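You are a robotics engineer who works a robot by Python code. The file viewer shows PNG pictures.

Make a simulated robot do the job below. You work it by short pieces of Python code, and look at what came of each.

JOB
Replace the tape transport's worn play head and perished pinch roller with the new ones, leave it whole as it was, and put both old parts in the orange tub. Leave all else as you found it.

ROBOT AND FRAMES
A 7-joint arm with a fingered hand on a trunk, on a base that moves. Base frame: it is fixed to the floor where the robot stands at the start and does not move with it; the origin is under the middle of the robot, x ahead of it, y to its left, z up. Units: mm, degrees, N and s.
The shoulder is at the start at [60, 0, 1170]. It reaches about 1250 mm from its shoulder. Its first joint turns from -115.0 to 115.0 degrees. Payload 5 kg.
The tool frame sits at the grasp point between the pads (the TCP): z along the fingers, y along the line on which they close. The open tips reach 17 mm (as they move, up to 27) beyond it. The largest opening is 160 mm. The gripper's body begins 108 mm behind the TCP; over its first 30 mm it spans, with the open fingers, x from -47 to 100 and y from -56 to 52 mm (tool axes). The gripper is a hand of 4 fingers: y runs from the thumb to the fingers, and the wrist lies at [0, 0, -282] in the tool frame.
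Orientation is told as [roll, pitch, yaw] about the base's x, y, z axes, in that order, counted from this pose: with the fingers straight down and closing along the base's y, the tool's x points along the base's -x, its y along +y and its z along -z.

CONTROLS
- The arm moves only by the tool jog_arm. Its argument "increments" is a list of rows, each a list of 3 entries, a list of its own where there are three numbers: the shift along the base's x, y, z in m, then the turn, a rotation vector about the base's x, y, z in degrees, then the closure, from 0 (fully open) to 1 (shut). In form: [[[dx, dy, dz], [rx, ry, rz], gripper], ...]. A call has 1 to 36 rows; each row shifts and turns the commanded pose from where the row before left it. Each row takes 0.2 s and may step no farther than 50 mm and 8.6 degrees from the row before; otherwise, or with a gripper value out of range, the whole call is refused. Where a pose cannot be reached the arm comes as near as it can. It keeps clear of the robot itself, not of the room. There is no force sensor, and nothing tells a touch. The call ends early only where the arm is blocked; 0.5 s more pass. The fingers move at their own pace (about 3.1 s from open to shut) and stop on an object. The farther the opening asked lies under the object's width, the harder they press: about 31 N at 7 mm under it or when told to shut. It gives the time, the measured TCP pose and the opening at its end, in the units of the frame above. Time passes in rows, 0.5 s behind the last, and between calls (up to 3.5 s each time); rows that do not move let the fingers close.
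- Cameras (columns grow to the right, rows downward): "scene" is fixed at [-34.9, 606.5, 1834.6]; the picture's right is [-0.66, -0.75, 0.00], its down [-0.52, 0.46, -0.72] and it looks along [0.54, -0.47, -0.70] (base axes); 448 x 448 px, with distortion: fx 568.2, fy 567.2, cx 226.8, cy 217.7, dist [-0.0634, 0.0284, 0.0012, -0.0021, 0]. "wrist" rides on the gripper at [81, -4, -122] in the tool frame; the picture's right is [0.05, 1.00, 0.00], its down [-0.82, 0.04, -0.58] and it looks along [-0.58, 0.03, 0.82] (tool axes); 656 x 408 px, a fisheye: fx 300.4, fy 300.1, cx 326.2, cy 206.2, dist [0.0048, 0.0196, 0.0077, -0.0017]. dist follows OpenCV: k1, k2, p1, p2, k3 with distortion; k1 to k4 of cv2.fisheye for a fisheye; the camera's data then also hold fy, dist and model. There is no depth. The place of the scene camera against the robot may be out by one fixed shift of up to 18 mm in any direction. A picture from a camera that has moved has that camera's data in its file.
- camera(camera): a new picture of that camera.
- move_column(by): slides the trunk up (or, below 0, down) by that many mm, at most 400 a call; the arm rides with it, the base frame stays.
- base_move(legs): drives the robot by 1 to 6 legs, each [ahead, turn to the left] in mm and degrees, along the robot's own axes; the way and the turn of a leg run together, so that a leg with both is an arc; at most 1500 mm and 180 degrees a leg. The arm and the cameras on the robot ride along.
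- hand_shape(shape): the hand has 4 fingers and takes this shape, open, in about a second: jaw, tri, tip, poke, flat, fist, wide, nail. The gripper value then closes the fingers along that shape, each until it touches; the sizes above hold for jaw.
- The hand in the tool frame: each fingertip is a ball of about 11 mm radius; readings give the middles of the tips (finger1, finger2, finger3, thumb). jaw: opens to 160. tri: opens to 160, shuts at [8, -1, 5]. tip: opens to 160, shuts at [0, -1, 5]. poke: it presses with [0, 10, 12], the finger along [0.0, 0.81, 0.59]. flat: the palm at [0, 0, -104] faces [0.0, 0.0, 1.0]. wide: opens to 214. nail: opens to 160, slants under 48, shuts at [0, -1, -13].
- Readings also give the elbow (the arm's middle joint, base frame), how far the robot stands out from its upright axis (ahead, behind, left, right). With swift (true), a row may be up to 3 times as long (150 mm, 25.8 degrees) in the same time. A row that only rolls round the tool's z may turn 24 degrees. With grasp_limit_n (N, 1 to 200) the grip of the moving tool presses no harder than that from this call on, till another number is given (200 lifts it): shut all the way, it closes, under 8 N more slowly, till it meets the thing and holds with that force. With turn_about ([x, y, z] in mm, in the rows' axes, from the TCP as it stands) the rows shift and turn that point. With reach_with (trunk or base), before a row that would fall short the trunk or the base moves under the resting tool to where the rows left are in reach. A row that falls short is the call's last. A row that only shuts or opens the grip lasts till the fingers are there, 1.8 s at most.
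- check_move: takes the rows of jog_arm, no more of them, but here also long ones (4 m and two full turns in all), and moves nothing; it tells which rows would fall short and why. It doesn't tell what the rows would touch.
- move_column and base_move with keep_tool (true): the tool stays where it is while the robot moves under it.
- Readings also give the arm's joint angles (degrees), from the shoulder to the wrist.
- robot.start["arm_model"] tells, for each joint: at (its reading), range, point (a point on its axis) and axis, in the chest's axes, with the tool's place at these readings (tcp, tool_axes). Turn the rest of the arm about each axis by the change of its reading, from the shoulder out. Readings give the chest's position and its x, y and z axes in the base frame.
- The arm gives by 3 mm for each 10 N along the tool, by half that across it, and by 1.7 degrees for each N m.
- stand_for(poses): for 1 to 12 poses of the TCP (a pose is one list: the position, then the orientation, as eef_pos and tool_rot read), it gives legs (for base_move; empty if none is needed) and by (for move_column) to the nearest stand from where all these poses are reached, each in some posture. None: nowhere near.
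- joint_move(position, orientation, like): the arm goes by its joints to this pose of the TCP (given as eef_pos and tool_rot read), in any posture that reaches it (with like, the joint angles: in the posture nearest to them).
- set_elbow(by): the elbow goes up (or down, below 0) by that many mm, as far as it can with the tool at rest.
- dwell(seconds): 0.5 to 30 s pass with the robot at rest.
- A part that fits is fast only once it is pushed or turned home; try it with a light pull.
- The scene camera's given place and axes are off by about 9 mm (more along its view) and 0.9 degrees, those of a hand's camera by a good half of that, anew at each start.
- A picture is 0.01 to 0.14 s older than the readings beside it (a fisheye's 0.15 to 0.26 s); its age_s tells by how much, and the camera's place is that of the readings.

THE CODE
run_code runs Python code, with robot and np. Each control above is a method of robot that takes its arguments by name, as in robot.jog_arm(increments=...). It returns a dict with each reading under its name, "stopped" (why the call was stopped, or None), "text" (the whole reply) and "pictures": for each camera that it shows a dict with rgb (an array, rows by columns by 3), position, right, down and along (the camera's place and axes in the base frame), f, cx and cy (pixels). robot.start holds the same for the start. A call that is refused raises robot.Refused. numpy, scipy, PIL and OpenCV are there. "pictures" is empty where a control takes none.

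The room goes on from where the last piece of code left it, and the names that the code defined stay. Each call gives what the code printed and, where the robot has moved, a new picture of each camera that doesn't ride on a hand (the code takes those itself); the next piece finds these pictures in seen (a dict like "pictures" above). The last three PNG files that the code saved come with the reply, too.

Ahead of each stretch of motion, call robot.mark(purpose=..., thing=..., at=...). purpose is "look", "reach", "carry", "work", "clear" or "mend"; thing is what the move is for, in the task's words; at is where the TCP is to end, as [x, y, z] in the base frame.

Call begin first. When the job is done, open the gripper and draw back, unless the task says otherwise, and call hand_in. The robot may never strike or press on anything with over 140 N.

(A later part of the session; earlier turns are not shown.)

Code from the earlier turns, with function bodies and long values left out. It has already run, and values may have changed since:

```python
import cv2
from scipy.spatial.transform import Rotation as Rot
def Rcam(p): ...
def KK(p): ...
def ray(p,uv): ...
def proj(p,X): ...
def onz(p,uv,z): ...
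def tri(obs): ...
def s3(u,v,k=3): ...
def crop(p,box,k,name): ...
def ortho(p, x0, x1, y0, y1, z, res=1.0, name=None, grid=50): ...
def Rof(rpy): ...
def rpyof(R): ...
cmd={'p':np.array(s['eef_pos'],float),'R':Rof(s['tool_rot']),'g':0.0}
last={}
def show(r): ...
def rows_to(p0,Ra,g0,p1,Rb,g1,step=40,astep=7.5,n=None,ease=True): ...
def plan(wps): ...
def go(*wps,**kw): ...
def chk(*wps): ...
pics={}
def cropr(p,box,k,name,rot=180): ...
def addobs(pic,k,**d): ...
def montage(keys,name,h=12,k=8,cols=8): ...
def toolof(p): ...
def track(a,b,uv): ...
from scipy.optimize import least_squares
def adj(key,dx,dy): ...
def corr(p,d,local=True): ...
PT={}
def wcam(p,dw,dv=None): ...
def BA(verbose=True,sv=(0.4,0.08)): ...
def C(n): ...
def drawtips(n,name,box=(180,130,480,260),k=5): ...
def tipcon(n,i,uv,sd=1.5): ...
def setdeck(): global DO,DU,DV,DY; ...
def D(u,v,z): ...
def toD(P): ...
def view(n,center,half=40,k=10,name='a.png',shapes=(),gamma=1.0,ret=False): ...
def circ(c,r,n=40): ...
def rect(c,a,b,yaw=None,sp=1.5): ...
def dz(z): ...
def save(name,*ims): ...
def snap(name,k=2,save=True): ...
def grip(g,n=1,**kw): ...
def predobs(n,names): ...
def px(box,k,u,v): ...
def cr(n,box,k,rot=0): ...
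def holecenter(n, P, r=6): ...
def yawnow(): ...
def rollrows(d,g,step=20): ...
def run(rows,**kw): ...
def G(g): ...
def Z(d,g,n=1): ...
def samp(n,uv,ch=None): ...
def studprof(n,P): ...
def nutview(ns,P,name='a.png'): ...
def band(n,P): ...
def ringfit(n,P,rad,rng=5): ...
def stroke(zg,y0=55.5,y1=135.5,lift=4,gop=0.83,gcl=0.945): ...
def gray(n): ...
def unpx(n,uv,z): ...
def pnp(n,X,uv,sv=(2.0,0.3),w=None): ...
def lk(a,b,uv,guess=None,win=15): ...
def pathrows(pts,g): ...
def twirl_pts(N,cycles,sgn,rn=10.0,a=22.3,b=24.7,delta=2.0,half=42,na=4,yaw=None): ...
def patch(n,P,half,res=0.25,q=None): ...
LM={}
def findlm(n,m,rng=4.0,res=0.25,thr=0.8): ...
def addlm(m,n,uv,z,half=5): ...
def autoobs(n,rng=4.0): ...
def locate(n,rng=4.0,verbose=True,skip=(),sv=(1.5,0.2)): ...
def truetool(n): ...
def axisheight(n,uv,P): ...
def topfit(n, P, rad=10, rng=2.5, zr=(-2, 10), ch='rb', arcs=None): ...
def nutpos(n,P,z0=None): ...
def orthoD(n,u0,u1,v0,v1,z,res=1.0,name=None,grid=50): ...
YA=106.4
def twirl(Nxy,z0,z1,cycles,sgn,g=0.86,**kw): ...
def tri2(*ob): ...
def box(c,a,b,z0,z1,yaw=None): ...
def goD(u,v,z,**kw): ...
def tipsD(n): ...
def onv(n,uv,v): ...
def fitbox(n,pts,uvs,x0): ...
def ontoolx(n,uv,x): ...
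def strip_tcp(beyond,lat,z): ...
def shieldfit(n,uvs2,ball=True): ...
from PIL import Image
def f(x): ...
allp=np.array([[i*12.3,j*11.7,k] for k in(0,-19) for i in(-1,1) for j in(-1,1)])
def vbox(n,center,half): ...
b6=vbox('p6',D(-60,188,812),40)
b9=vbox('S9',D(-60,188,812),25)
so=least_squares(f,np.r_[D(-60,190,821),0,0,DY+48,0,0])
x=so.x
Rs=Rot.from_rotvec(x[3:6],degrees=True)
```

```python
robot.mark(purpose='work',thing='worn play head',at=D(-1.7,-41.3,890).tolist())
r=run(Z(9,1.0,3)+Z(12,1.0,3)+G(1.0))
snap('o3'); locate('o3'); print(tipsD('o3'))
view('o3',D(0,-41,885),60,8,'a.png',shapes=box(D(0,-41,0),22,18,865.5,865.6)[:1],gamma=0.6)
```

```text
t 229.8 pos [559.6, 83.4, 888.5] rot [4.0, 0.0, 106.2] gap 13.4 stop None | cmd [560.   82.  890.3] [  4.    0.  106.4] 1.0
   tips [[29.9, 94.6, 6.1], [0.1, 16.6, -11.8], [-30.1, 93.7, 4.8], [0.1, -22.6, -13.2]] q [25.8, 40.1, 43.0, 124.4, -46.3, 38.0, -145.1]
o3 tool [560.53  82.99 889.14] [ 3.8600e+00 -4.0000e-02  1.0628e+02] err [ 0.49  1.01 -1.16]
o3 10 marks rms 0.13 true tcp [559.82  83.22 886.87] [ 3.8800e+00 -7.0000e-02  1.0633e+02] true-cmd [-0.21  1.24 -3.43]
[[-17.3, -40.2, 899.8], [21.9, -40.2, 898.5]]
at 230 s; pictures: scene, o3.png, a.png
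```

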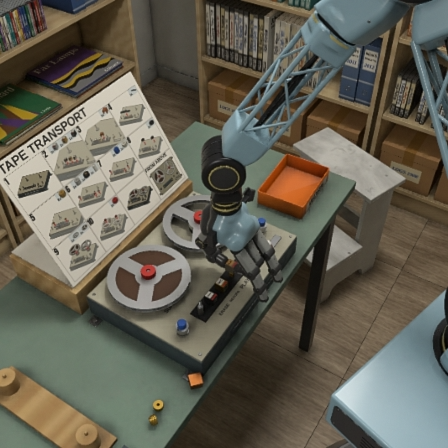

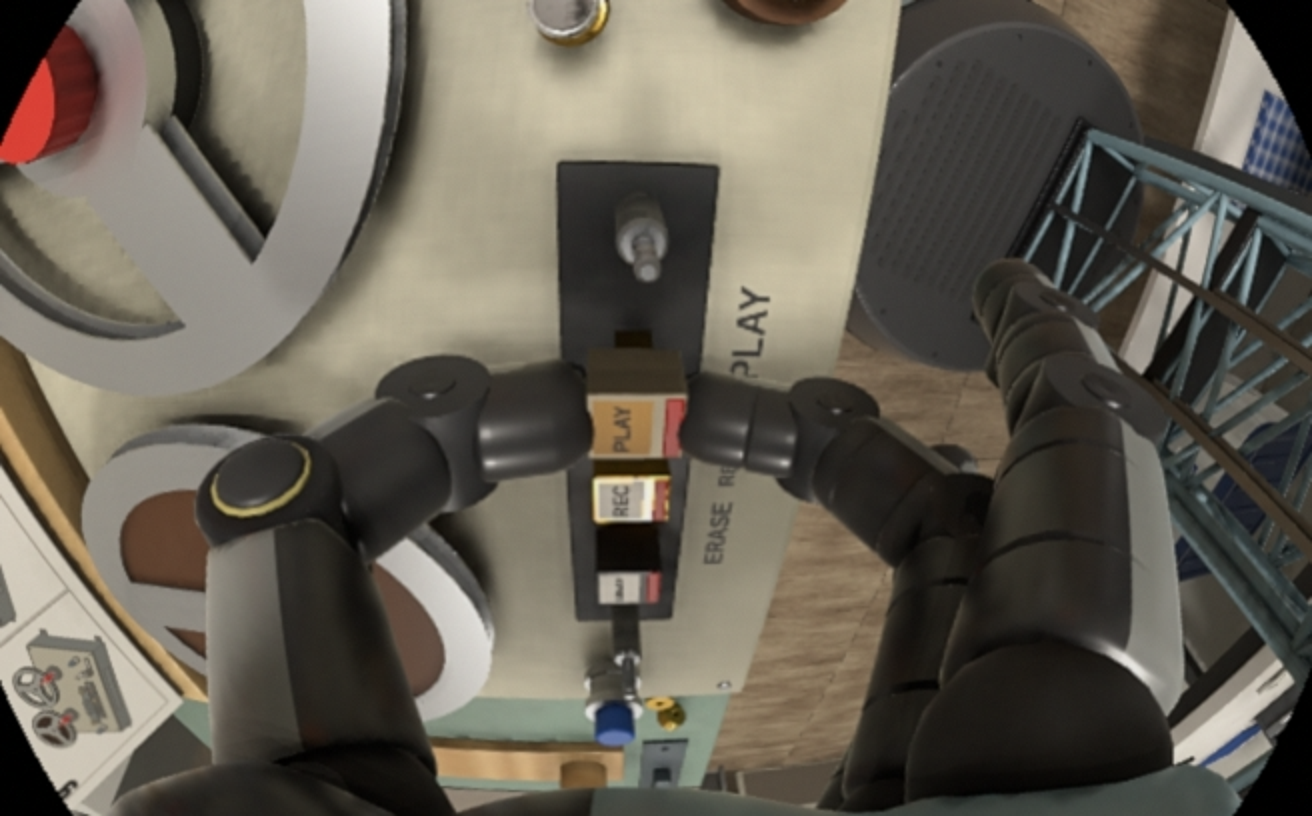

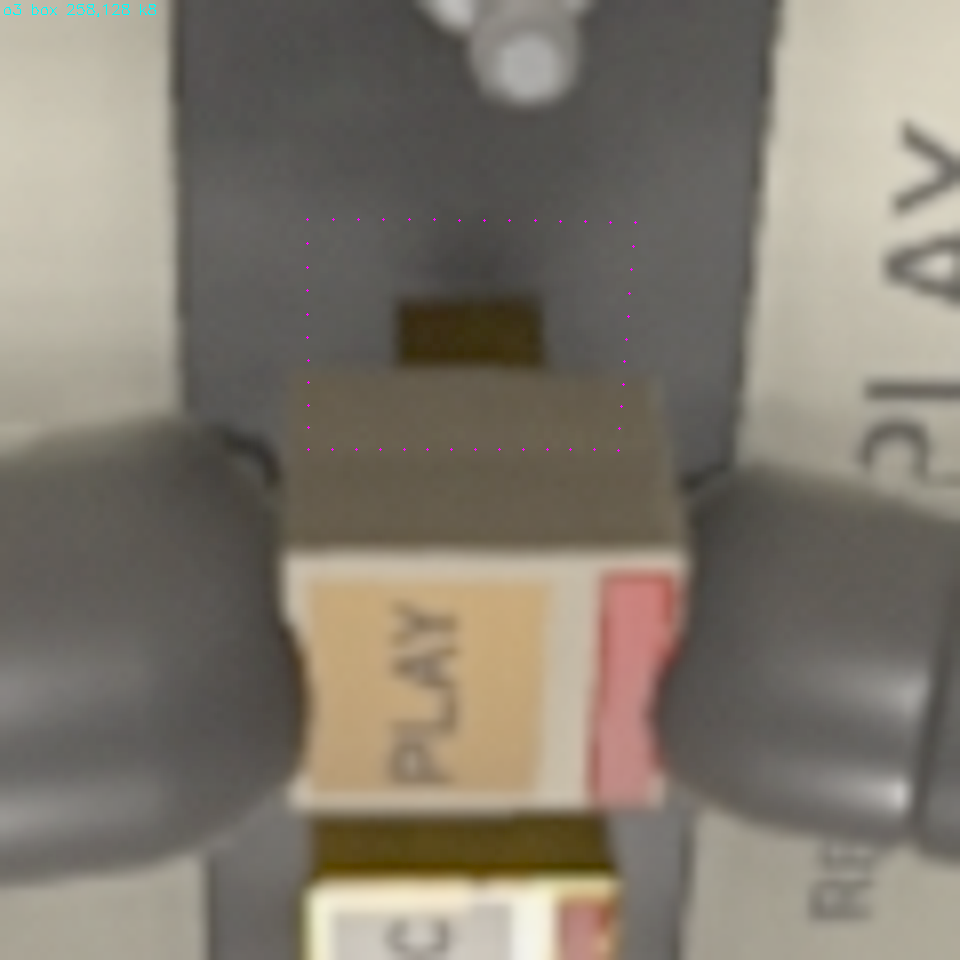

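```python
robot.mark(purpose='carry',thing='worn play head',at=D(47,-400,845).tolist())
r=go(goD(-1.7,-45,930,n=4,ease=False)); run(G(1.0))
snap('o4'); locate('o4')
view('o4',D(0,-41,872),45,10,'a.png',shapes=box(D(0,-41,0),22,18,865.5,865.6)[:1],gamma=0.6)
a=view('S8',D(305,-505,812),12,30,shapes=(),ret=True); b=view('S0',D(305,-505,812),12,30,ret=True)
Image.fromarray(np.hstack([a,b])).save('b.png')
```

```text
t 231.0 pos [560.5, 79.4, 927.8] rot [3.8, 0.1, 106.1] gap 13.4 stop None | cmd [561.1  78.4 930. ] [  4.    0.  106.4] 1.0
   tips [[29.9, 94.6, 6.1], [0.1, 16.6, -11.8], [-30.1, 93.7, 4.8], [0.1, -22.6, -13.2]] q [29.4, 36.8, 47.1, 124.1, -42.1, 41.4, -148.8]
t 231.3 pos [561.2, 81.1, 926.6] rot [3.9, -0.1, 106.2] gap 13.4 stop None | cmd [561.1  78.4 930. ] [  4.    0.  106.4] 1.0
   tips [[29.9, 94.6, 6.1], [0.1, 16.6, -11.8], [-30.1, 93.7, 4.8], [0.1, -22.6, -13.2]] q [29.4, 36.9, 47.1, 124.0, -42.1, 41.5, -148.9]
o4 tool [561.88  79.71 926.72] [ 3.8600e+00 -1.0000e-01  1.0628e+02] err [ 0.81  1.28 -3.28]
o4 9 marks rms 0.18 true tcp [561.09  79.7  927.64] [ 3.9400e+00 -1.0000e-01  1.0627e+02] true-cmd [ 0.01  1.27 -2.36]
at 231 s; pictures: scene, o4.png, a.png, b.png
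```

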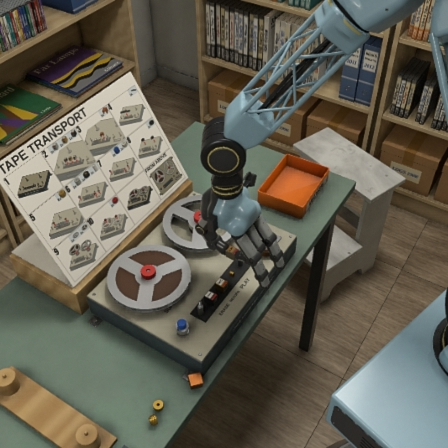

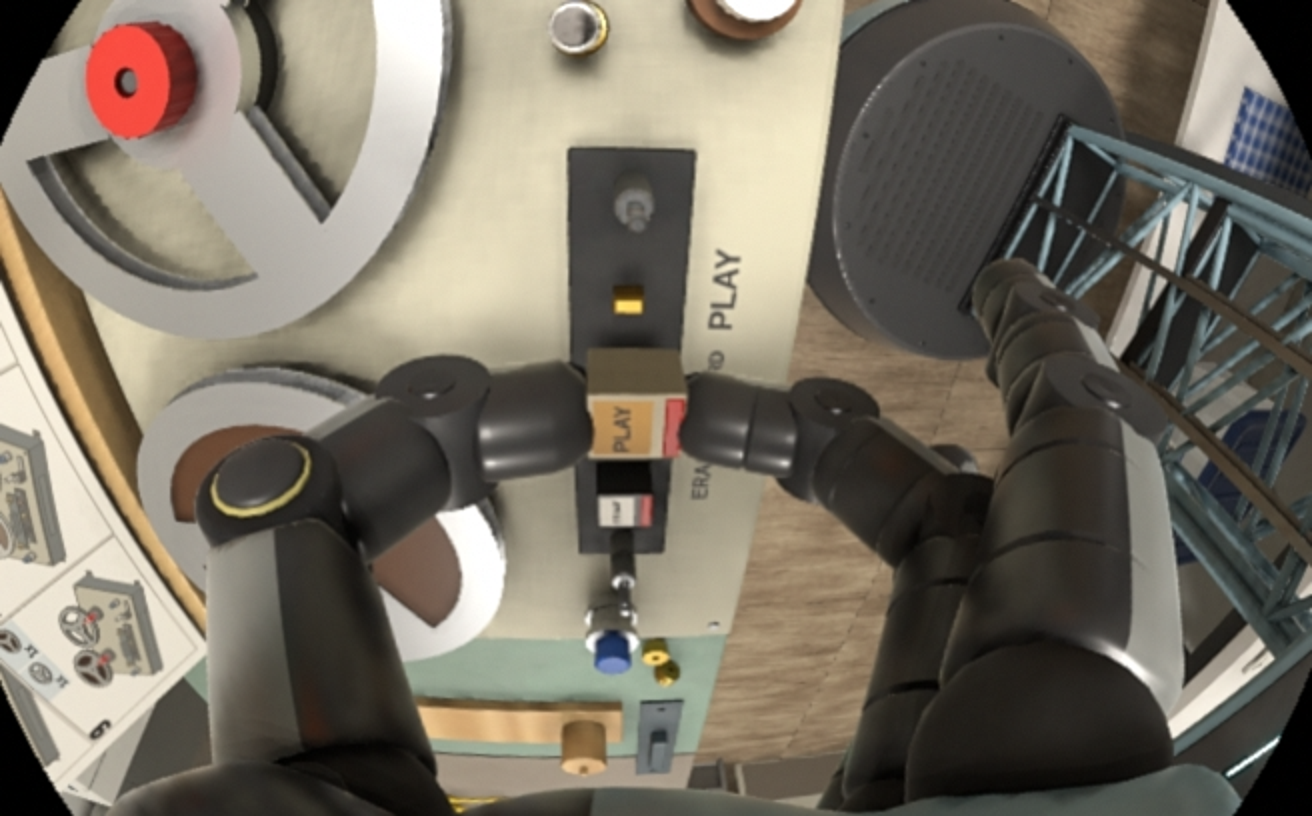

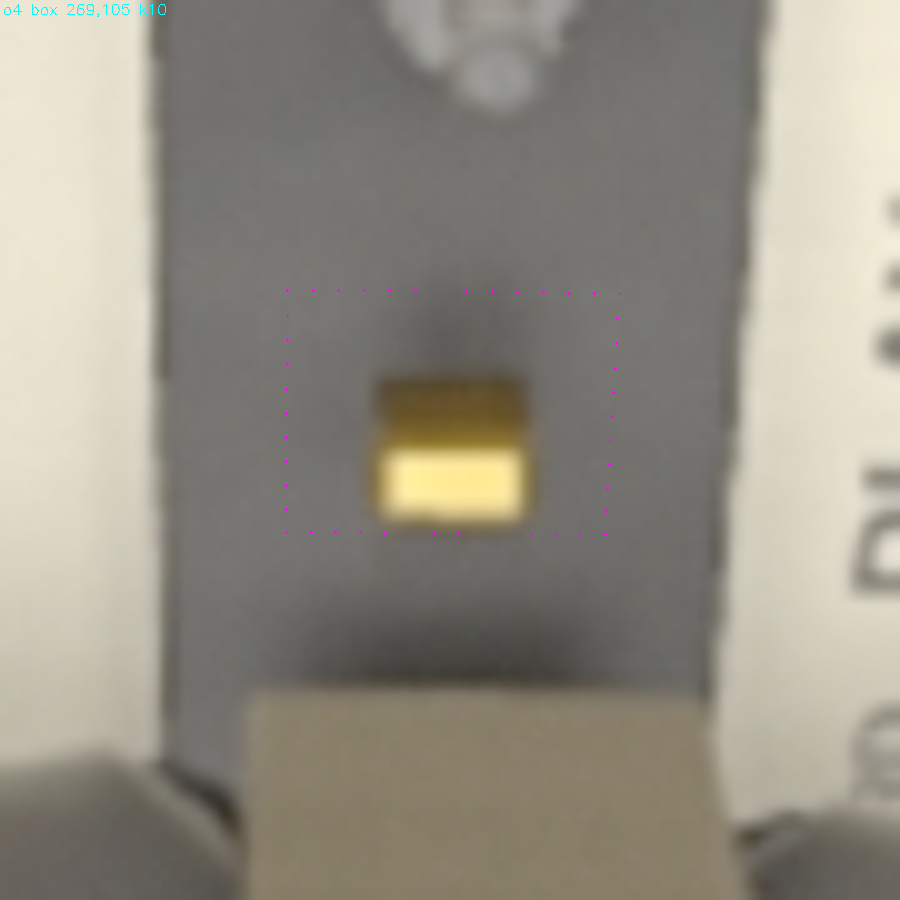

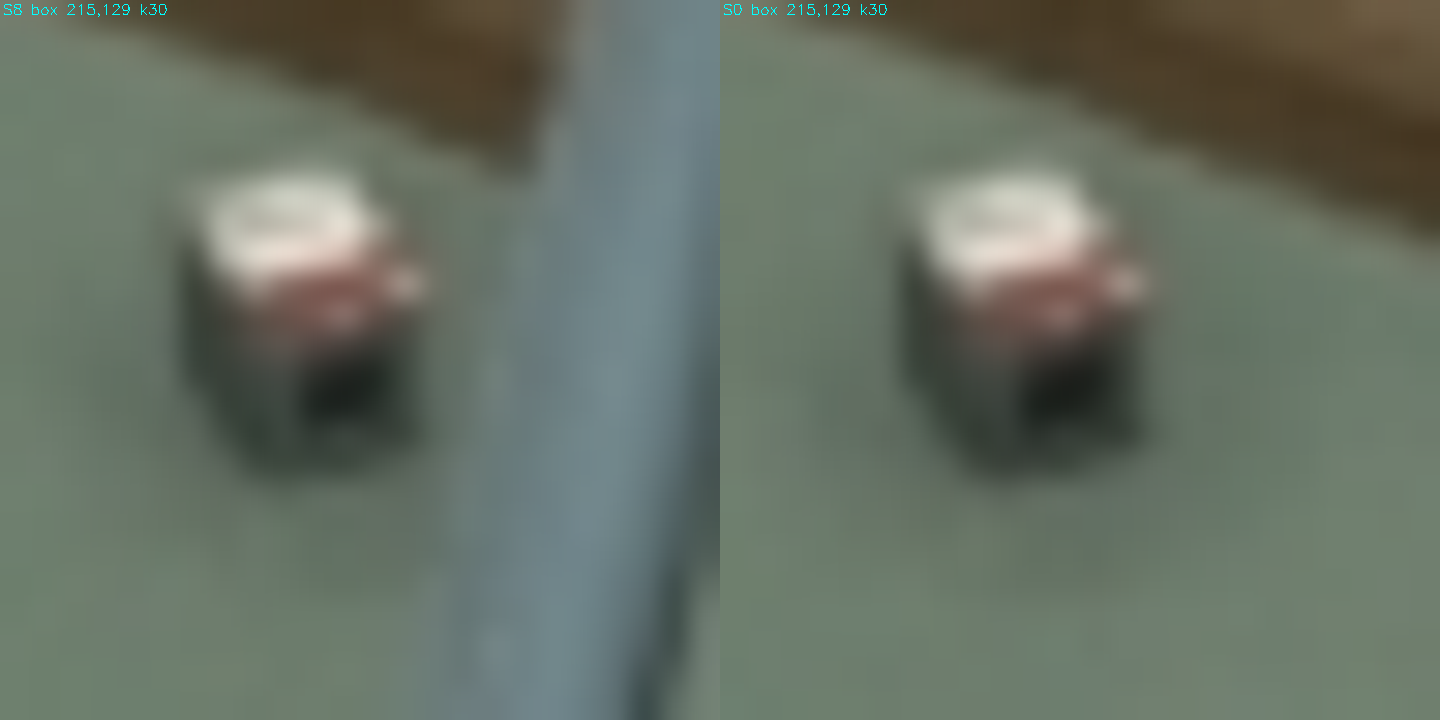

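```python
b=vbox('o4',D(0,-41,872),45)
print('peg base',[np.round(toD(unpx('o4',px(b,10,*u),865.5)),1) for u in [(376,376),(528,376)]])
for z in (872,874,876): print(z,[np.round(toD(unpx('o4',px(b,10,*u),z)),1)[:2] for u in [(378,446),(529,446),(527,522),(378,522)]])
b=vbox('S8',D(305,-505,812),12)
cs=[unpx('S8',px(b,30,*u),821) for u in [(185,195),(345,168),(425,285),(255,325)]]
print([np.round(toD(c),1) for c in cs]); cc=np.mean(cs,0); print(toD(cc),cc)
fr=(cs[2]+cs[3])/2-(cs[0]+cs[1])/2; print('front dir (base)',np.degrees(np.arctan2(fr[1],fr[0])),np.linalg.norm(fr)); sd=(cs[1]+cs[2])/2-(cs[0]+cs[3])/2; print(np.degrees(np.arctan2(sd[1],sd[0])),np.linalg.norm(sd))
pics['S10']=dict(seen['scene'])
view('S10',D(47,-430,825),50,10,'a.png')
print(vbox('S10',D(47,-430,825),50))
```

```text
peg base [array([  5. , -43.8, 865.5]), array([ -5.2, -43.9, 865.5])]
872 [array([  4.9, -41.5]), array([ -5. , -41.6]), array([ -5.1, -36. ]), array([  4.8, -36. ])]
874 [array([  5. , -42.4]), array([ -4.8, -42.5]), array([ -4.9, -37. ]), array([  4.9, -36.9])]
876 [array([  5. , -43.4]), array([ -4.7, -43.4]), array([ -4.8, -38. ]), array([  4.9, -37.9])]
[array([ 331.7, -510.1,  821. ]), array([ 320.7, -522.3,  821. ]), array([ 303.7, -510.2,  821. ]), array([ 314.3, -495.8,  821. ])]
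[ 317.59644343 -509.56852121  821.        ] [ 997.98810035 -277.77365993  821.        ]
front dir (base) 158.85591123396176 21.675209098685745
-112.7254152408313 17.117804633851012
(np.int64(244), np.int64(133))
at 231 s; pictures: a.png
```

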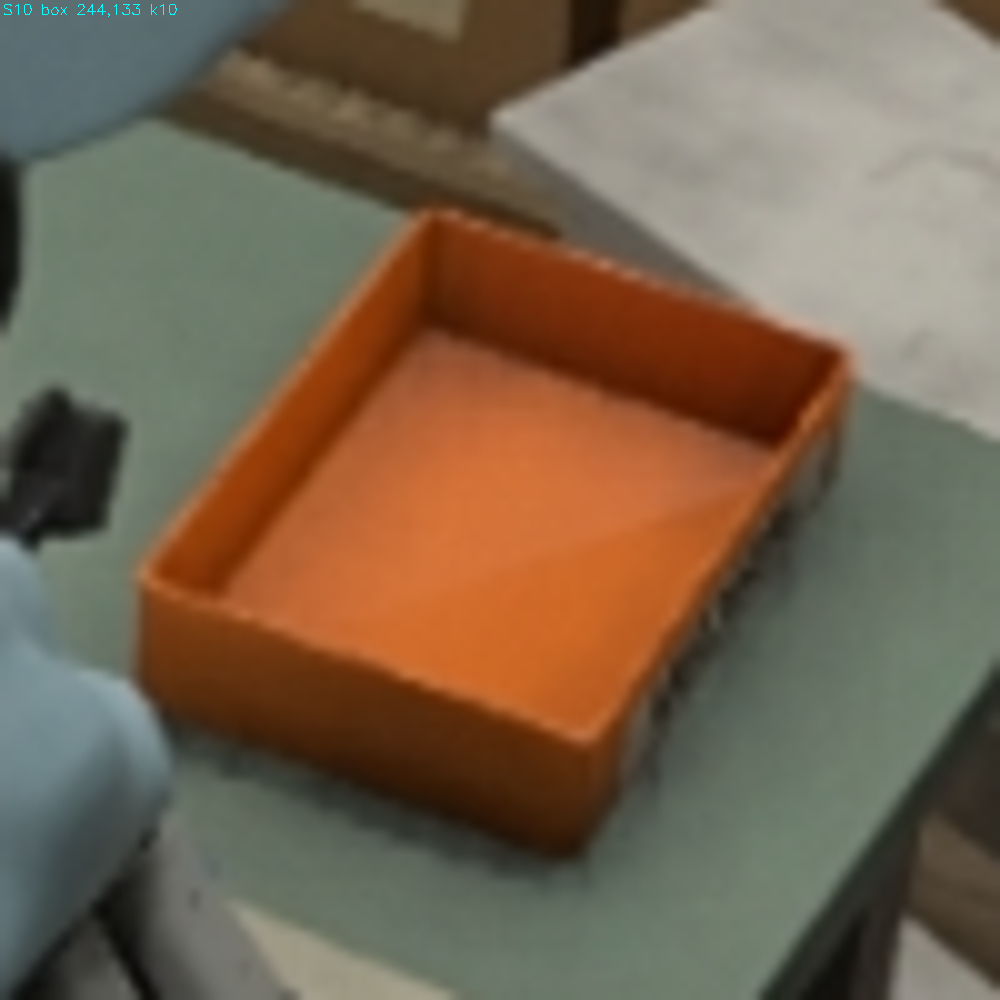

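```python
b=vbox('S10',D(47,-430,825),50)
B=unpx('S10',px(b,10,570,860),801); print('bottom',toD(B))
for z in (845,850,855,860):
    print(z,[np.round(toD(unpx('S10',px(b,10,*u),z)),1)[:2] for u in [(425,208),(852,350),(590,745),(138,578)]])
print(last['text'] if 'text' in last else last)
NH=np.array([998,-277.8,0])
chk(goD(40,-380,930,rot=[0,0,YA]),goD(40,-400,850),goD(40,-400,890),dict(p=NH+dz(870),rot=[8,0,68]),dict(p=NH+dz(803)))
```

```text
bottom [ -22.24211856 -340.62100047  801.        ]
845 [array([ 113.3, -508.3]), array([ -14.1, -515.6]), array([ -24.8, -338.4]), array([ 103. , -331.9])]
850 [array([ 110.5, -502.5]), array([ -16.2, -509.8]), array([ -26.8, -333.4]), array([ 100.4, -327. ])]
855 [array([ 107.8, -496.7]), array([ -18.2, -504. ]), array([ -28.8, -328.5]), array([  97.7, -322.1])]
860 [array([ 105.1, -490.9]), array([ -20.3, -498.1]), array([ -30.8, -323.5]), array([  95. , -317.2])]
t: 231.3
eef_pos: [561.2, 81.1, 926.6]
tool_rot: [3.9, -0.1, 106.2]
finger_gap: 13.4
shape: nail
fingertips: [[29.9, 94.6, 6.1], [0.1, 16.6, -11.8], [-30.1, 93.7, 4.8], [0.1, -22.6, -13.2]]
joint angles: [29.4, 36.9, 47.1, 124.0, -42.1, 41.5, -148.9]
elbow: [356.0, -129.6, 1551.6]
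joints allow a turn about the tool's z of: [360.0, -40.0]
trunk travel left (down, up): [-525.0, 465.0]
robot x, y, heading: [3.5, 2.4, 0.1]
stands out: [653.0, 310.0, 350.0, 350.0]
chest position: [0.1, 0.8, 1171.8]
chest axes: [[1.0, 0.0, 0.0001], [0.0, 1.0, 0.0], [-0.0001, 0.0, 1.0]]
26 would fall short: row 23, 24 (row 23: joint 7 at its end (1 is at the shoulder); short by 32.0 mm and 4.0 degrees; no clear posture reaches the last pose from here; it does with the base 200.0 mm ahead and 0.0 to the left; it does with the tool turned by [-11.0, -28.0, 0.0] degrees about the base axes; with reach_with the robot looks for a place from which the rows are in reach)
fingertips at the last pose, as now bent (base frame): [[900.0, -269.0, 808.0], [985.0, -271.0, 814.0], [923.0, -213.0, 808.0], [1021.0, -285.0, 811.0]]
at 231 s; pictures: scene
```

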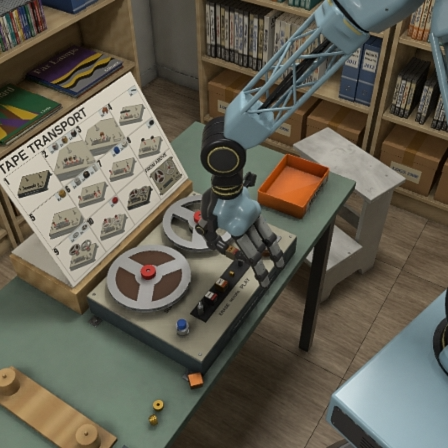

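```python
for n,p in pics.items():
    if p.get('tips') is not None: print(n,p['gap'],p['tips'][0],p['tips'][1],p['tips'][3])
```

```text
Traceback (most recent call last):
  File "code101", line 2, in <module>
    if p.get('tips') is not None: print(n,p['gap'],p['tips'][0],p['tips'][1],p['tips'][3])
                                          ~^^^^^^^
KeyError: 'gap'
at 231 s; pictures: none, as the robot has not moved
```

```python
for n,p in pics.items():
    if p.get('tips') is not None: print(n,p.get('gap'),p['tips'][0],p['tips'][1],p['tips'][3])
```

```text
w0 None [29.7, 89.9, 6.8] [0.3, 90.0, 7.1] [0.1, -92.1, 3.8]
w1 159.8 [29.9, 122.1, -11.4] [-0.5, 90.3, 6.4] [-0.1, -92.9, 4.4]
w2 116.0 [29.7, 124.7, -15.9] [0.3, 67.7, 6.9] [0.3, -69.8, 5.2]
w3 51.9 [29.8, 124.3, -14.1] [0.4, 33.7, 5.7] [-0.5, -40.8, 3.7]
w3b None [29.8, 124.3, -14.1] [0.4, 33.7, 5.7] [-0.5, -40.8, 3.7]
w4 36.9 [30.8, 125.0, -15.1] [0.1, 29.6, 7.0] [-0.3, -31.6, 4.0]
w5 37.6 [30.8, 125.0, -15.1] [-0.4, 30.0, 5.2] [-0.3, -31.6, 4.0]
w6 15.4 [29.8, 118.2, -8.5] [0.0, 16.5, 5.0] [0.2, -20.0, 2.8]
w7 10.2 [30.6, 95.9, 4.0] [-0.4, 8.7, 4.0] [0.0, -11.7, 1.0]
w8 23.8 [30.5, 119.9, -10.1] [0.2, 19.8, 5.1] [0.2, -21.8, 2.8]
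w9 21.3 [29.3, 108.0, -3.4] [-0.3, 20.0, 5.6] [0.1, -20.4, 1.8]
w10 32.0 [29.6, 125.7, -14.7] [-0.4, 26.3, -12.5] [-0.4, -28.7, -13.1]
w11 27.4 [29.5, 121.9, -12.1] [-0.1, 23.7, -11.9] [0.1, -26.5, -13.5]
w12 13.9 [29.9, 109.3, -2.7] [0.9, 15.6, -11.8] [0.4, -20.8, -15.8]
w13 12.0 [30.3, 94.7, 3.7] [0.9, 15.6, -11.8] [0.3, -19.9, -13.4]
w14 10.2 [30.3, 94.7, 3.7] [0.3, 16.6, -11.4] [0.0, -18.8, -13.9]
w15 9.6 [30.3, 94.7, 3.7] [0.3, 16.6, -11.4] [-0.4, -17.9, -14.2]
w16 9.5 [30.3, 94.7, 3.7] [0.3, 16.6, -11.4] [-0.4, -17.9, -14.2]
w17 28.1 [29.9, 124.1, -13.8] [0.0, 24.8, -12.7] [0.0, -27.2, -13.8]
w18 11.9 [30.4, 93.8, 5.0] [0.5, 16.6, -11.7] [-0.2, -19.4, -14.9]
w19 11.8 [30.4, 93.8, 5.0] [0.5, 16.6, -11.7] [-0.2, -19.4, -14.9]
w20 12.5 [29.3, 96.0, 3.6] [0.5, 16.6, -11.7] [-0.2, -19.4, -14.9]
w21 12.0 [30.1, 98.6, 4.2] [0.5, 16.6, -11.7] [-0.2, -19.4, -14.9]
w22 11.0 [29.2, 104.7, 0.2] [0.5, 16.6, -11.7] [0.0, -19.3, -13.8]
w23 11.0 [29.2, 104.7, 0.2] [0.5, 16.6, -11.7] [0.0, -19.3, -13.8]
w24 11.0 [29.2, 104.7, 0.2] [0.5, 16.6, -11.7] [0.0, -19.3, -13.8]
u427 11.8 [29.4, 93.5, 5.4] [0.5, 16.6, -11.7] [0.2, -19.1, -15.4]
u507 12.5 [29.9, 95.0, 4.5] [0.5, 16.6, -11.7] [0.2, -19.1, -15.4]
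u587 12.1 [30.2, 94.8, 4.8] [0.5, 16.6, -11.7] [0.3, -19.2, -13.8]
u667 12.4 [30.2, 96.2, 4.6] [0.5, 16.6, -11.7] [-0.1, -18.8, -14.8]
u747 12.7 [29.8, 94.6, 4.5] [0.5, 16.6, -11.7] [-0.1, -18.8, -14.8]
t0 21.9 [29.7, 123.3, -15.3] [-0.2, 22.0, -12.1] [0.4, -23.9, -13.5]
t1 21.8 [29.5, 124.9, -14.8] [0.0, 20.6, -12.1] [-0.2, -22.5, -14.5]
t2 11.9 [29.4, 96.8, 4.3] [0.2, 17.0, -12.0] [-0.2, -18.5, -13.5]
t3 21.1 [29.2, 122.4, -12.1] [0.1, 21.1, -12.4] [0.3, -22.6, -14.4]
t4 21.8 [29.5, 121.6, -13.0] [0.1, 21.1, -12.4] [0.3, -22.6, -14.4]
t5 21.8 [29.5, 121.6, -13.0] [0.1, 21.1, -12.4] [0.3, -22.6, -14.4]
t6 12.8 [30.2, 107.3, -1.7] [-0.1, 15.5, -12.4] [0.4, -19.1, -14.9]
t7 21.5 [29.9, 125.4, -14.5] [0.2, 22.0, -12.5] [-0.5, -23.5, -14.2]
t8 21.3 [29.9, 125.4, -14.5] [-0.1, 22.2, -10.5] [-0.1, -21.3, -15.3]
t9 13.8 [30.4, 108.0, -3.0] [-0.5, 16.3, -11.5] [-0.2, -21.1, -14.0]
t10 11.8 [30.4, 95.7, 3.7] [-0.5, 16.3, -11.5] [0.0, -19.0, -14.3]
t11 13.0 [30.0, 94.5, 4.3] [0.3, 17.0, -12.1] [0.0, -19.0, -14.3]
n1 13.0 [30.0, 94.5, 4.3] [0.3, 16.2, -11.7] [0.0, -19.0, -14.3]
n2 13.1 [30.0, 94.5, 4.3] [0.3, 16.2, -11.7] [0.0, -19.0, -14.3]
n3 27.4 [30.7, 123.0, -12.8] [1.0, 24.1, -11.8] [-0.1, -26.3, -14.0]
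l1 25.0 [30.0, 124.3, -15.6] [0.4, 23.2, -10.8] [-0.1, -26.3, -14.0]
l2 21.1 [30.2, 111.1, -3.9] [0.0, 20.0, -12.1] [-0.6, -24.6, -15.2]
l3 22.0 [30.0, 124.0, -13.9] [0.1, 22.1, -11.5] [0.0, -22.8, -13.6]
l4 20.5 [30.0, 124.0, -13.9] [0.0, 21.7, -12.0] [0.6, -23.0, -13.2]
l5 13.2 [30.0, 98.3, 4.1] [0.4, 17.4, -11.8] [-0.1, -18.7, -15.1]
l6 13.2 [30.0, 98.3, 4.1] [0.4, 17.4, -11.8] [-0.1, -18.7, -15.1]
n4 13.3 [29.9, 95.7, 4.8] [1.0, 16.8, -12.0] [-0.3, -20.4, -13.3]
n5 29.4 [29.7, 123.2, -14.7] [0.6, 25.3, -12.9] [-0.8, -28.5, -14.0]
c1 25.9 [30.1, 124.0, -14.6] [0.1, 24.6, -11.8] [0.0, -25.1, -14.0]
c2 25.9 [30.1, 124.0, -14.6] [0.1, 24.6, -11.8] [0.0, -25.1, -14.0]
c3 25.9 [30.1, 124.0, -14.6] [0.1, 24.6, -11.8] [0.0, -25.1, -14.0]
c4 11.1 [29.6, 111.2, -4.6] [-0.6, 15.3, -13.6] [0.4, -17.6, -15.4]
c5 10.8 [30.2, 99.8, 2.5] [1.1, 14.8, -12.3] [0.4, -17.6, -15.4]
c6 10.8 [29.8, 98.7, 3.2] [0.3, 15.6, -13.4] [0.4, -17.6, -15.4]
c7 11.1 [29.8, 98.7, 3.2] [0.3, 15.6, -13.4] [0.4, -17.6, -15.4]
c8 32.7 [30.0, 125.0, -15.1] [-0.1, 26.4, -11.1] [-0.2, -29.8, -13.5]
m1 29.8 [29.3, 124.1, -13.7] [0.4, 25.3, -10.4] [0.8, -27.0, -14.5]
h1 37.4 [29.3, 124.1, -13.7] [0.1, 31.3, -10.6] [-0.2, -31.9, -13.9]
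h2 37.4 [29.3, 124.1, -13.7] [0.1, 31.3, -10.6] [-0.2, -31.9, -13.9]
h3 34.2 [30.6, 123.7, -14.6] [-0.2, 27.7, -12.1] [0.3, -29.9, -13.7]
h4 19.8 [30.3, 107.9, -3.0] [0.0, 20.1, -11.4] [0.6, -23.2, -14.9]
h5 19.2 [30.6, 96.3, 3.4] [0.4, 18.4, -11.8] [-0.3, -22.9, -13.9]
h6 3.4 [29.8, 116.6, -7.8] [0.0, 10.5, -11.9] [0.3, -14.5, -13.5]
h7 3.8 [29.8, 116.6, -7.8] [0.0, 10.5, -11.9] [-0.5, -15.0, -15.2]
h8 38.1 [30.2, 124.8, -15.6] [-0.1, 29.0, -12.5] [-0.3, -32.6, -12.8]
p1 38.6 [30.2, 124.8, -15.6] [-0.2, 29.7, -12.0] [0.2, -32.2, -12.8]
p2 37.7 [30.2, 124.8, -15.6] [-0.5, 28.8, -12.7] [0.2, -32.2, -12.8]
p3 36.5 [30.2, 124.8, -15.6] [0.3, 28.2, -12.4] [0.4, -30.8, -14.4]
p4 39.9 [30.2, 124.8, -15.6] [-0.5, 30.9, -12.3] [0.5, -31.9, -14.5]
p5 39.9 [30.2, 124.8, -15.6] [-0.5, 30.9, -12.3] [0.5, -31.9, -14.5]
p6 38.4 [30.2, 124.8, -15.6] [-0.4, 30.0, -11.7] [0.5, -31.9, -14.5]
o1 35.2 [30.2, 124.8, -15.6] [0.3, 28.0, -11.1] [0.6, -31.2, -13.9]
o2 14.8 [30.1, 98.0, 2.4] [0.1, 16.6, -11.8] [0.1, -22.6, -13.2]
o3 13.4 [29.9, 94.6, 6.1] [0.1, 16.6, -11.8] [0.1, -22.6, -13.2]
o4 13.4 [29.9, 94.6, 6.1] [0.1, 16.6, -11.8] [0.1, -22.6, -13.2]
at 231 s; pictures: none, as the robot has not moved
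```

```python
robot.mark(purpose='carry',thing='worn play head',at=D(42,-402,831).tolist())
w=[goD(20,-230,938,rot=[8,0,65],n=7,ease=False),goD(42,-402,885,rot=[12,0,19.5],n=8)]
chk(*w)
r=go(*w); run(G(1.0))
snap('o5')
```

```text
16 every row is in reach
fingertips at the last pose, as now bent (base frame): [[644.0, -172.0, 897.0], [699.0, -238.0, 897.0], [701.0, -153.0, 897.0], [712.0, -274.0, 891.0]]
t 235.0 pos [705.1, -250.6, 881.9] rot [11.9, -0.2, 19.3] gap 13.4 stop None | cmd [ 703.3 -251.9  885. ] [12.   0.  19.5] 1.0
   tips [[29.9, 94.6, 6.1], [0.1, 16.6, -11.8], [-30.1, 93.7, 4.8], [0.1, -22.6, -13.2]] q [44.4, 51.2, 29.2, 91.8, -17.7, 50.7, -120.4]
t 235.3 pos [705.1, -250.3, 881.8] rot [11.8, 0.0, 19.5] gap 13.4 stop None | cmd [ 703.3 -251.9  885. ] [12.   0.  19.5] 1.0
   tips [[29.9, 94.6, 6.1], [0.1, 16.6, -11.8], [-30.1, 93.7, 4.8], [0.1, -22.6, -13.2]] q [44.4, 51.3, 29.2, 91.7, -17.7, 50.9, -120.5]
o5 tool [ 705.05 -250.46  883.23] [ 1.185e+01 -1.000e-02  1.952e+01] err [ 1.78  1.47 -1.77]
at 235 s; pictures: scene, o5.png
```

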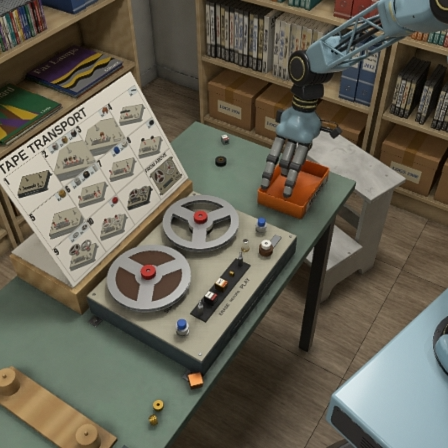

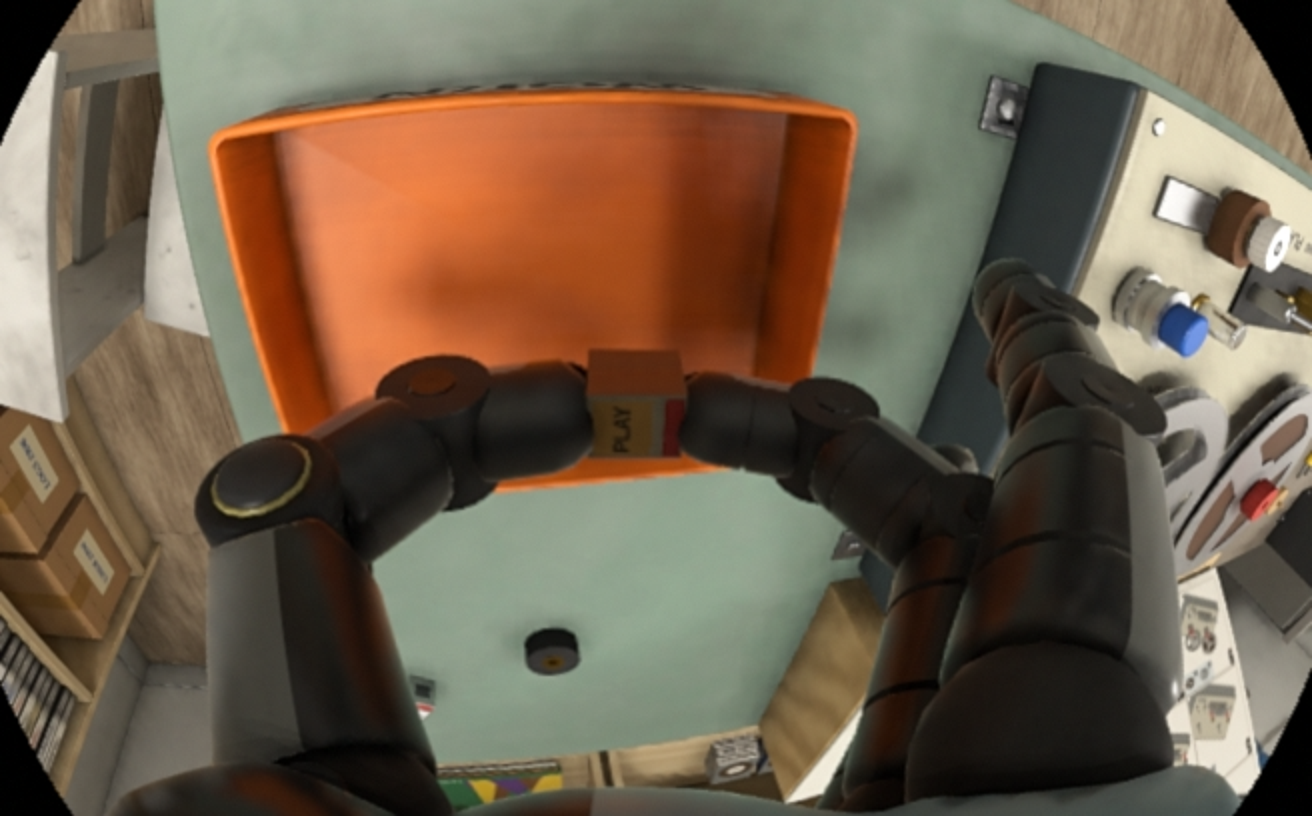

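```python
b=vbox('S10',D(47,-430,825),50)
for uw,us in [((212,135),(852,350)),((856,113),(590,745))]:
    P=tri2(('o5',s3(*uw,2)),('S10',px(b,10,*us))); print(P, toD(P[0] if isinstance(P,tuple) else P))
for z in (842,846): print(z,[np.round(toD(unpx('o5',s3(*u,2),z)),1) for u in [(212,135),(856,113),(816,360),(285,430),(600,484)]])
view('o5',PT['white']-dz(14),35,12,'a.png',gamma=0.8)
view('o5',PT['roller']-dz(6),25,16,'b.png',gamma=0.6)
```

```text
(array([ -14.6, -514.5,  846. ]), np.float64(0.1)) [-720.72203347 -452.39543686  846.        ]
(array([ -25. , -337.3,  846.1]), np.float64(0.4)) [-680.93912708 -279.40607198  846.1       ]
842 [array([ -14.1, -516.6,  842. ]), array([ -24.5, -334.8,  842. ]), array([  61.7, -328.2,  842. ]), array([  83.5, -512.6,  842. ]), array([ 113.3, -402.2,  842. ])]
846 [array([ -14.6, -514.5,  846. ]), array([ -24.7, -337.2,  846. ]), array([  59.4, -330.7,  846. ]), array([  80.7, -510.6,  846. ]), array([ 109.7, -402.9,  846. ])]
at 235 s; pictures: a.png, b.png
```

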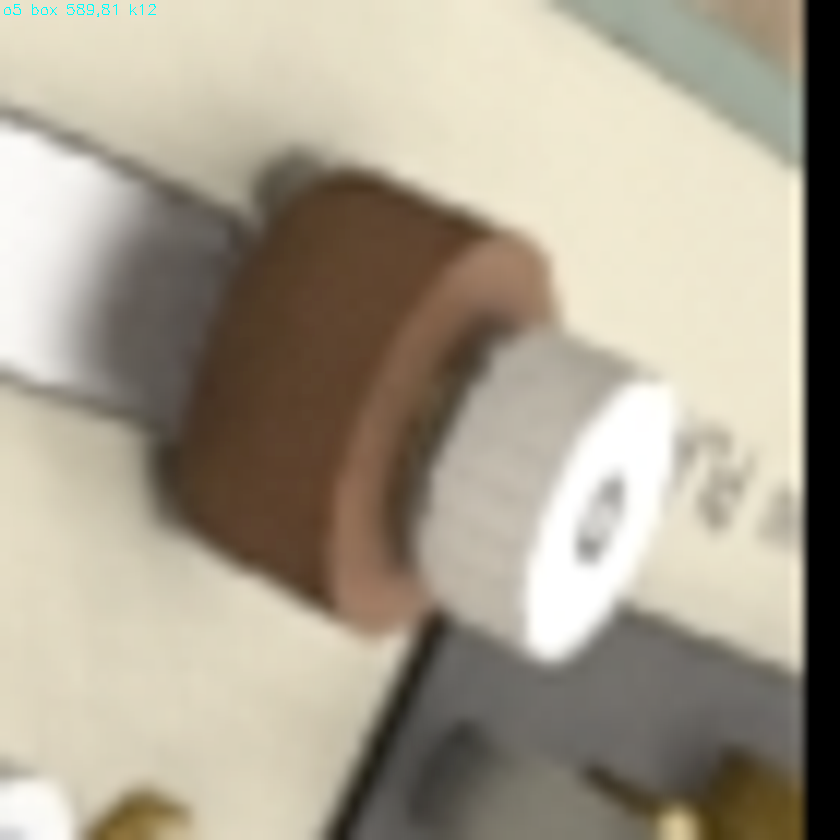

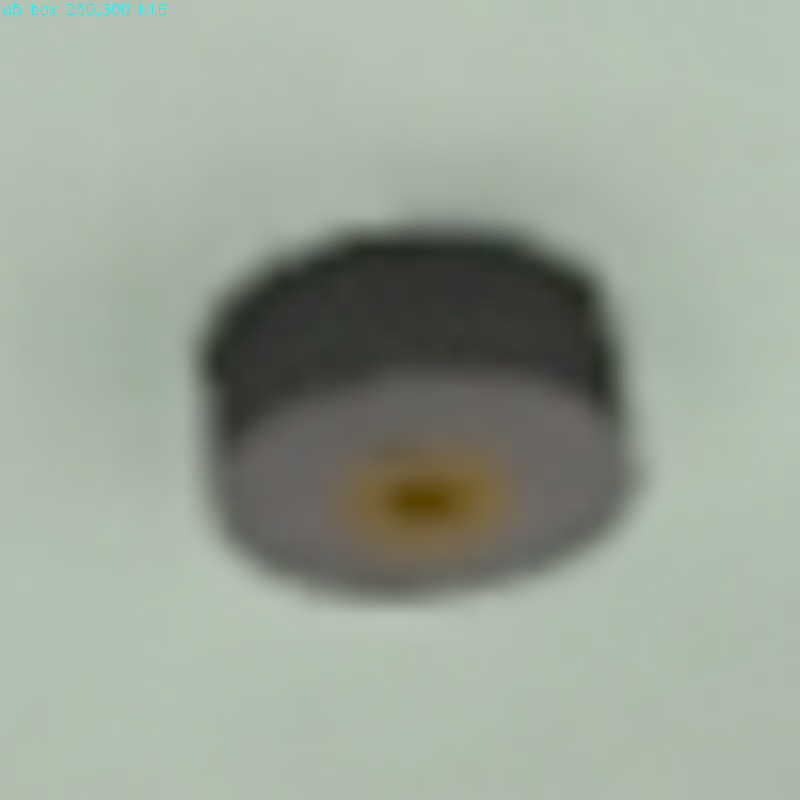

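```python
r=go(goD(42,-402,829,n=6))
robot.mark(purpose='clear',thing='worn play head',at=D(42,-402,890).tolist())
r=run(G(0.9)+G(0.8))
r=go(goD(42,-400,890,n=4,ease=False)); 
snap('o6')
```

```text
t 237.2 pos [703.3, -251.1, 825.9] rot [11.8, 0.0, 19.5] gap 13.4 stop None | cmd [ 703.3 -251.9  829. ] [12.   0.  19.5] 1.0
   tips [[29.9, 94.6, 6.1], [0.1, 16.6, -11.8], [-30.1, 93.7, 4.8], [0.1, -22.6, -13.2]] q [43.4, 55.6, 27.6, 91.2, -19.3, 47.0, -120.3]
t 238.9 pos [703.5, -251.2, 825.6] rot [11.8, 0.0, 19.5] gap 33.0 stop None | cmd [ 703.3 -251.9  829. ] [12.   0.  19.5] 0.8
   tips [[29.2, 121.7, -12.0], [-0.1, 26.7, -12.1], [-30.0, 125.0, -14.6], [-0.1, -29.2, -14.1]] q [43.4, 55.6, 27.5, 91.2, -19.3, 47.0, -120.3]
t 240.3 pos [703.1, -249.5, 887.4] rot [11.8, 0.0, 19.5] gap 32.5 stop None | cmd [ 702.7 -250.   890. ] [12.   0.  19.5] 0.8
   tips [[29.2, 121.7, -12.0], [-0.1, 26.7, -12.1], [-30.0, 125.0, -14.6], [-0.1, -29.2, -14.1]] q [44.7, 50.7, 29.5, 92.1, -17.7, 51.1, -120.5]
o6 tool [ 704.31 -251.13  887.43] [11.88 -0.07 19.45] err [ 1.6  -1.12 -2.57]
at 240 s; pictures: scene, o6.png
```

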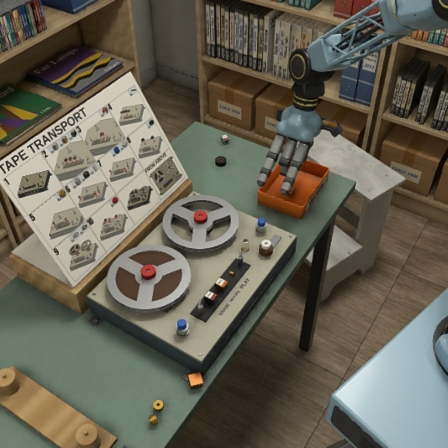

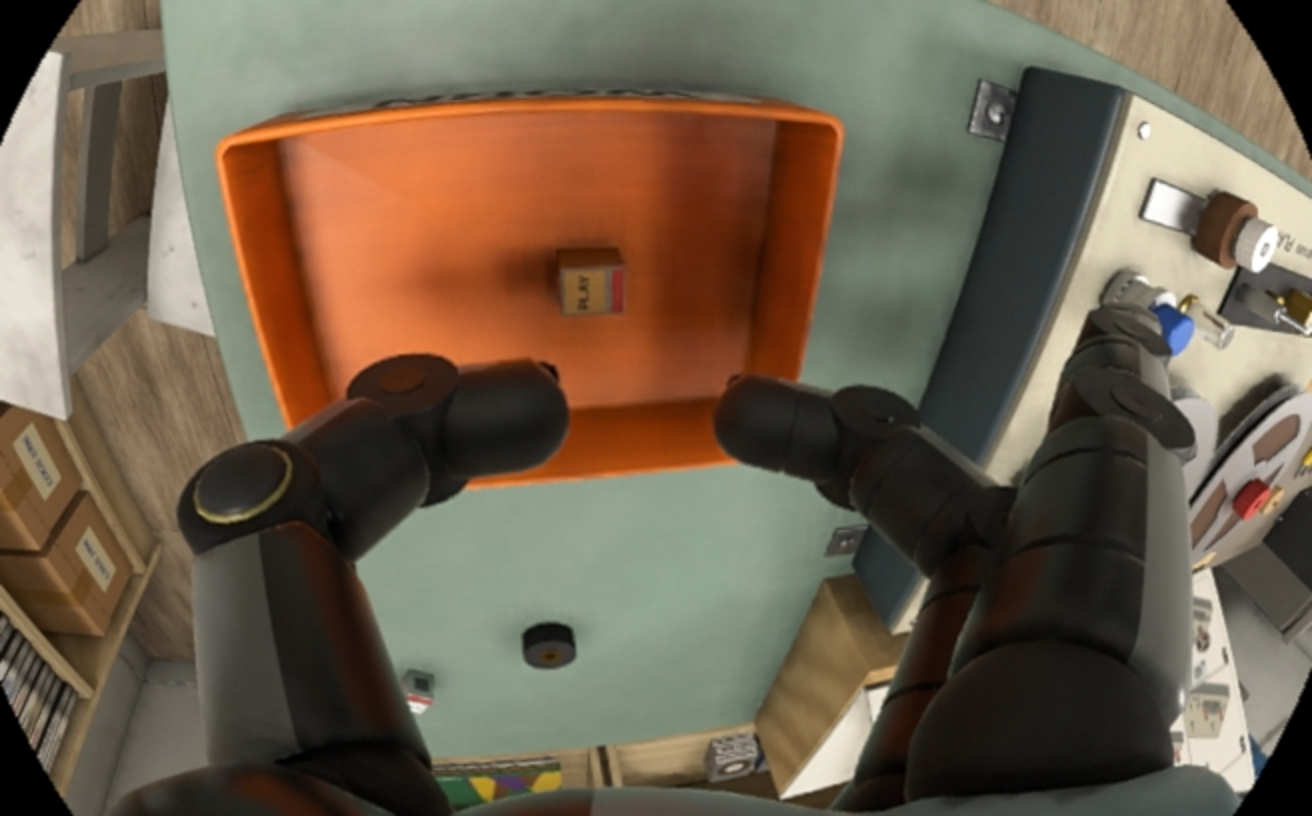

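```python
# rectify the wrist pictures on the tool's x=0 plane
def toolplane(n,x=0,res=0.35):
    t,R=truetool(n); q=C(n); ys=np.arange(-130,140,res); zs=np.arange(-110,30,res); Y,Zz=np.meshgrid(ys,zs)
    P=t+(R@np.stack([np.full(Y.size,x),Y.ravel(),Zz.ravel()])).T
    uv=proj(q,P).reshape(Y.shape+(2,)).astype(np.float32); im=cv2.remap(pics[n]['rgb'],uv[...,0],uv[...,1],cv2.INTER_CUBIC)
    im=(255*(im/255.)**0.6).astype(np.uint8)
    for y in range(-120,140,20): c=int((y+130)/res); im[::4,c]=(255,255,0); cv2.putText(im,str(y),(c+2,12),0,0.35,(255,0,0),1)
    for z in range(-100,30,20): c=int((z+110)/res); im[c,::4]=(255,255,0); cv2.putText(im,str(z),(2,c-2),0,0.35,(255,0,0),1)
    cv2.putText(im,n,(350,40),0,0.6,(255,0,0),2)
    return im
Image.fromarray(np.vstack([np.hstack([toolplane('w1'),toolplane('w2')]),np.hstack([toolplane('w3'),toolplane('t0')])])).save('a.png')
```

```text
at 240 s; pictures: a.png
```

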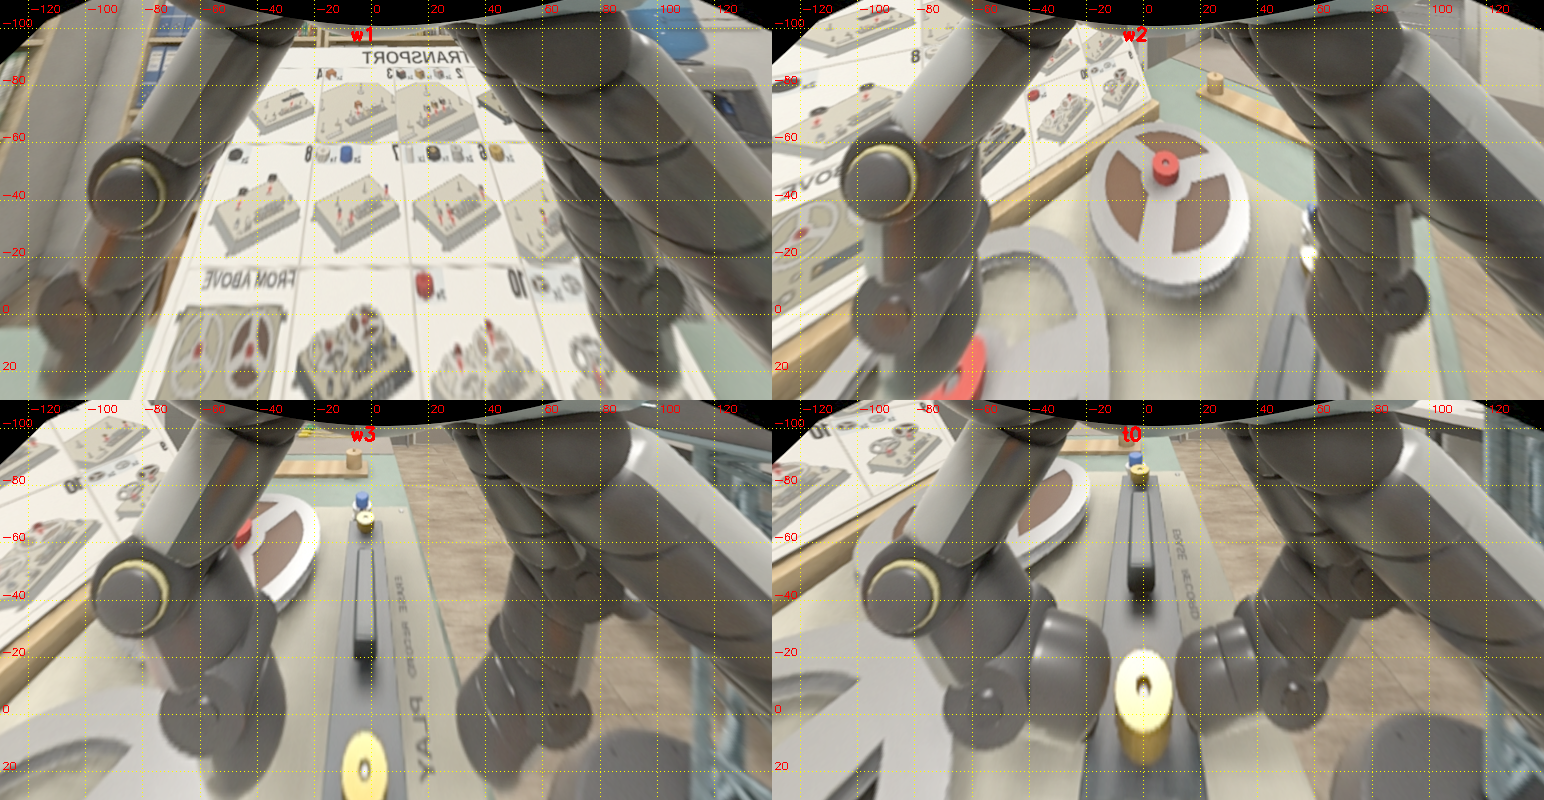

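```python
locate('o6'); locate('o5')
W=PT['white'].copy(); print(W,toD(W))
sh=[circ(W,10),circ(W-dz(10),10),circ(W-dz(13),15),circ(W-dz(27),15)]
a=view('o6',W-dz(14),32,11,shapes=sh,gamma=0.8,ret=True)
b=view('o4',W-dz(5),32,11,shapes=sh,gamma=0.8,ret=True)
Image.fromarray(np.hstack([a,b])).save('a.png')
print(LM['white']['refs'] if 'refs' in LM['white'] else LM['white'].keys())
Rr=PT['roller']; print(Rr,toD(Rr))
sh=[circ(Rr,15),circ(Rr*[1,1,0]+dz(801),15),circ(Rr,3)]
a=view('o6',Rr-dz(6),20,16,shapes=sh,gamma=0.6,ret=True)
b=view('o6',NH+dz(811),20,16,shapes=box(NH,22,18,801,821,yaw=158),gamma=0.8,ret=True)
Image.fromarray(np.hstack([a,b])).save('b.png')
```

```text
o6 5 marks rms 0.15 true tcp [ 702.46 -251.35  887.3 ] [11.77 -0.07 19.59] true-cmd [-0.25 -1.34 -2.7 ]
o5 too few marks []
[563.2456024  -22.33177327 893.3210336 ] [ -27.91241808 -142.31489822  893.3210336 ]
['w2', 'w3', 'w4', 'w5']
[ 931.15876604 -203.54105981  815.6804971 ] [ 274.30390884 -419.55521501  815.6804971 ]
at 240 s; pictures: a.png, b.png
```

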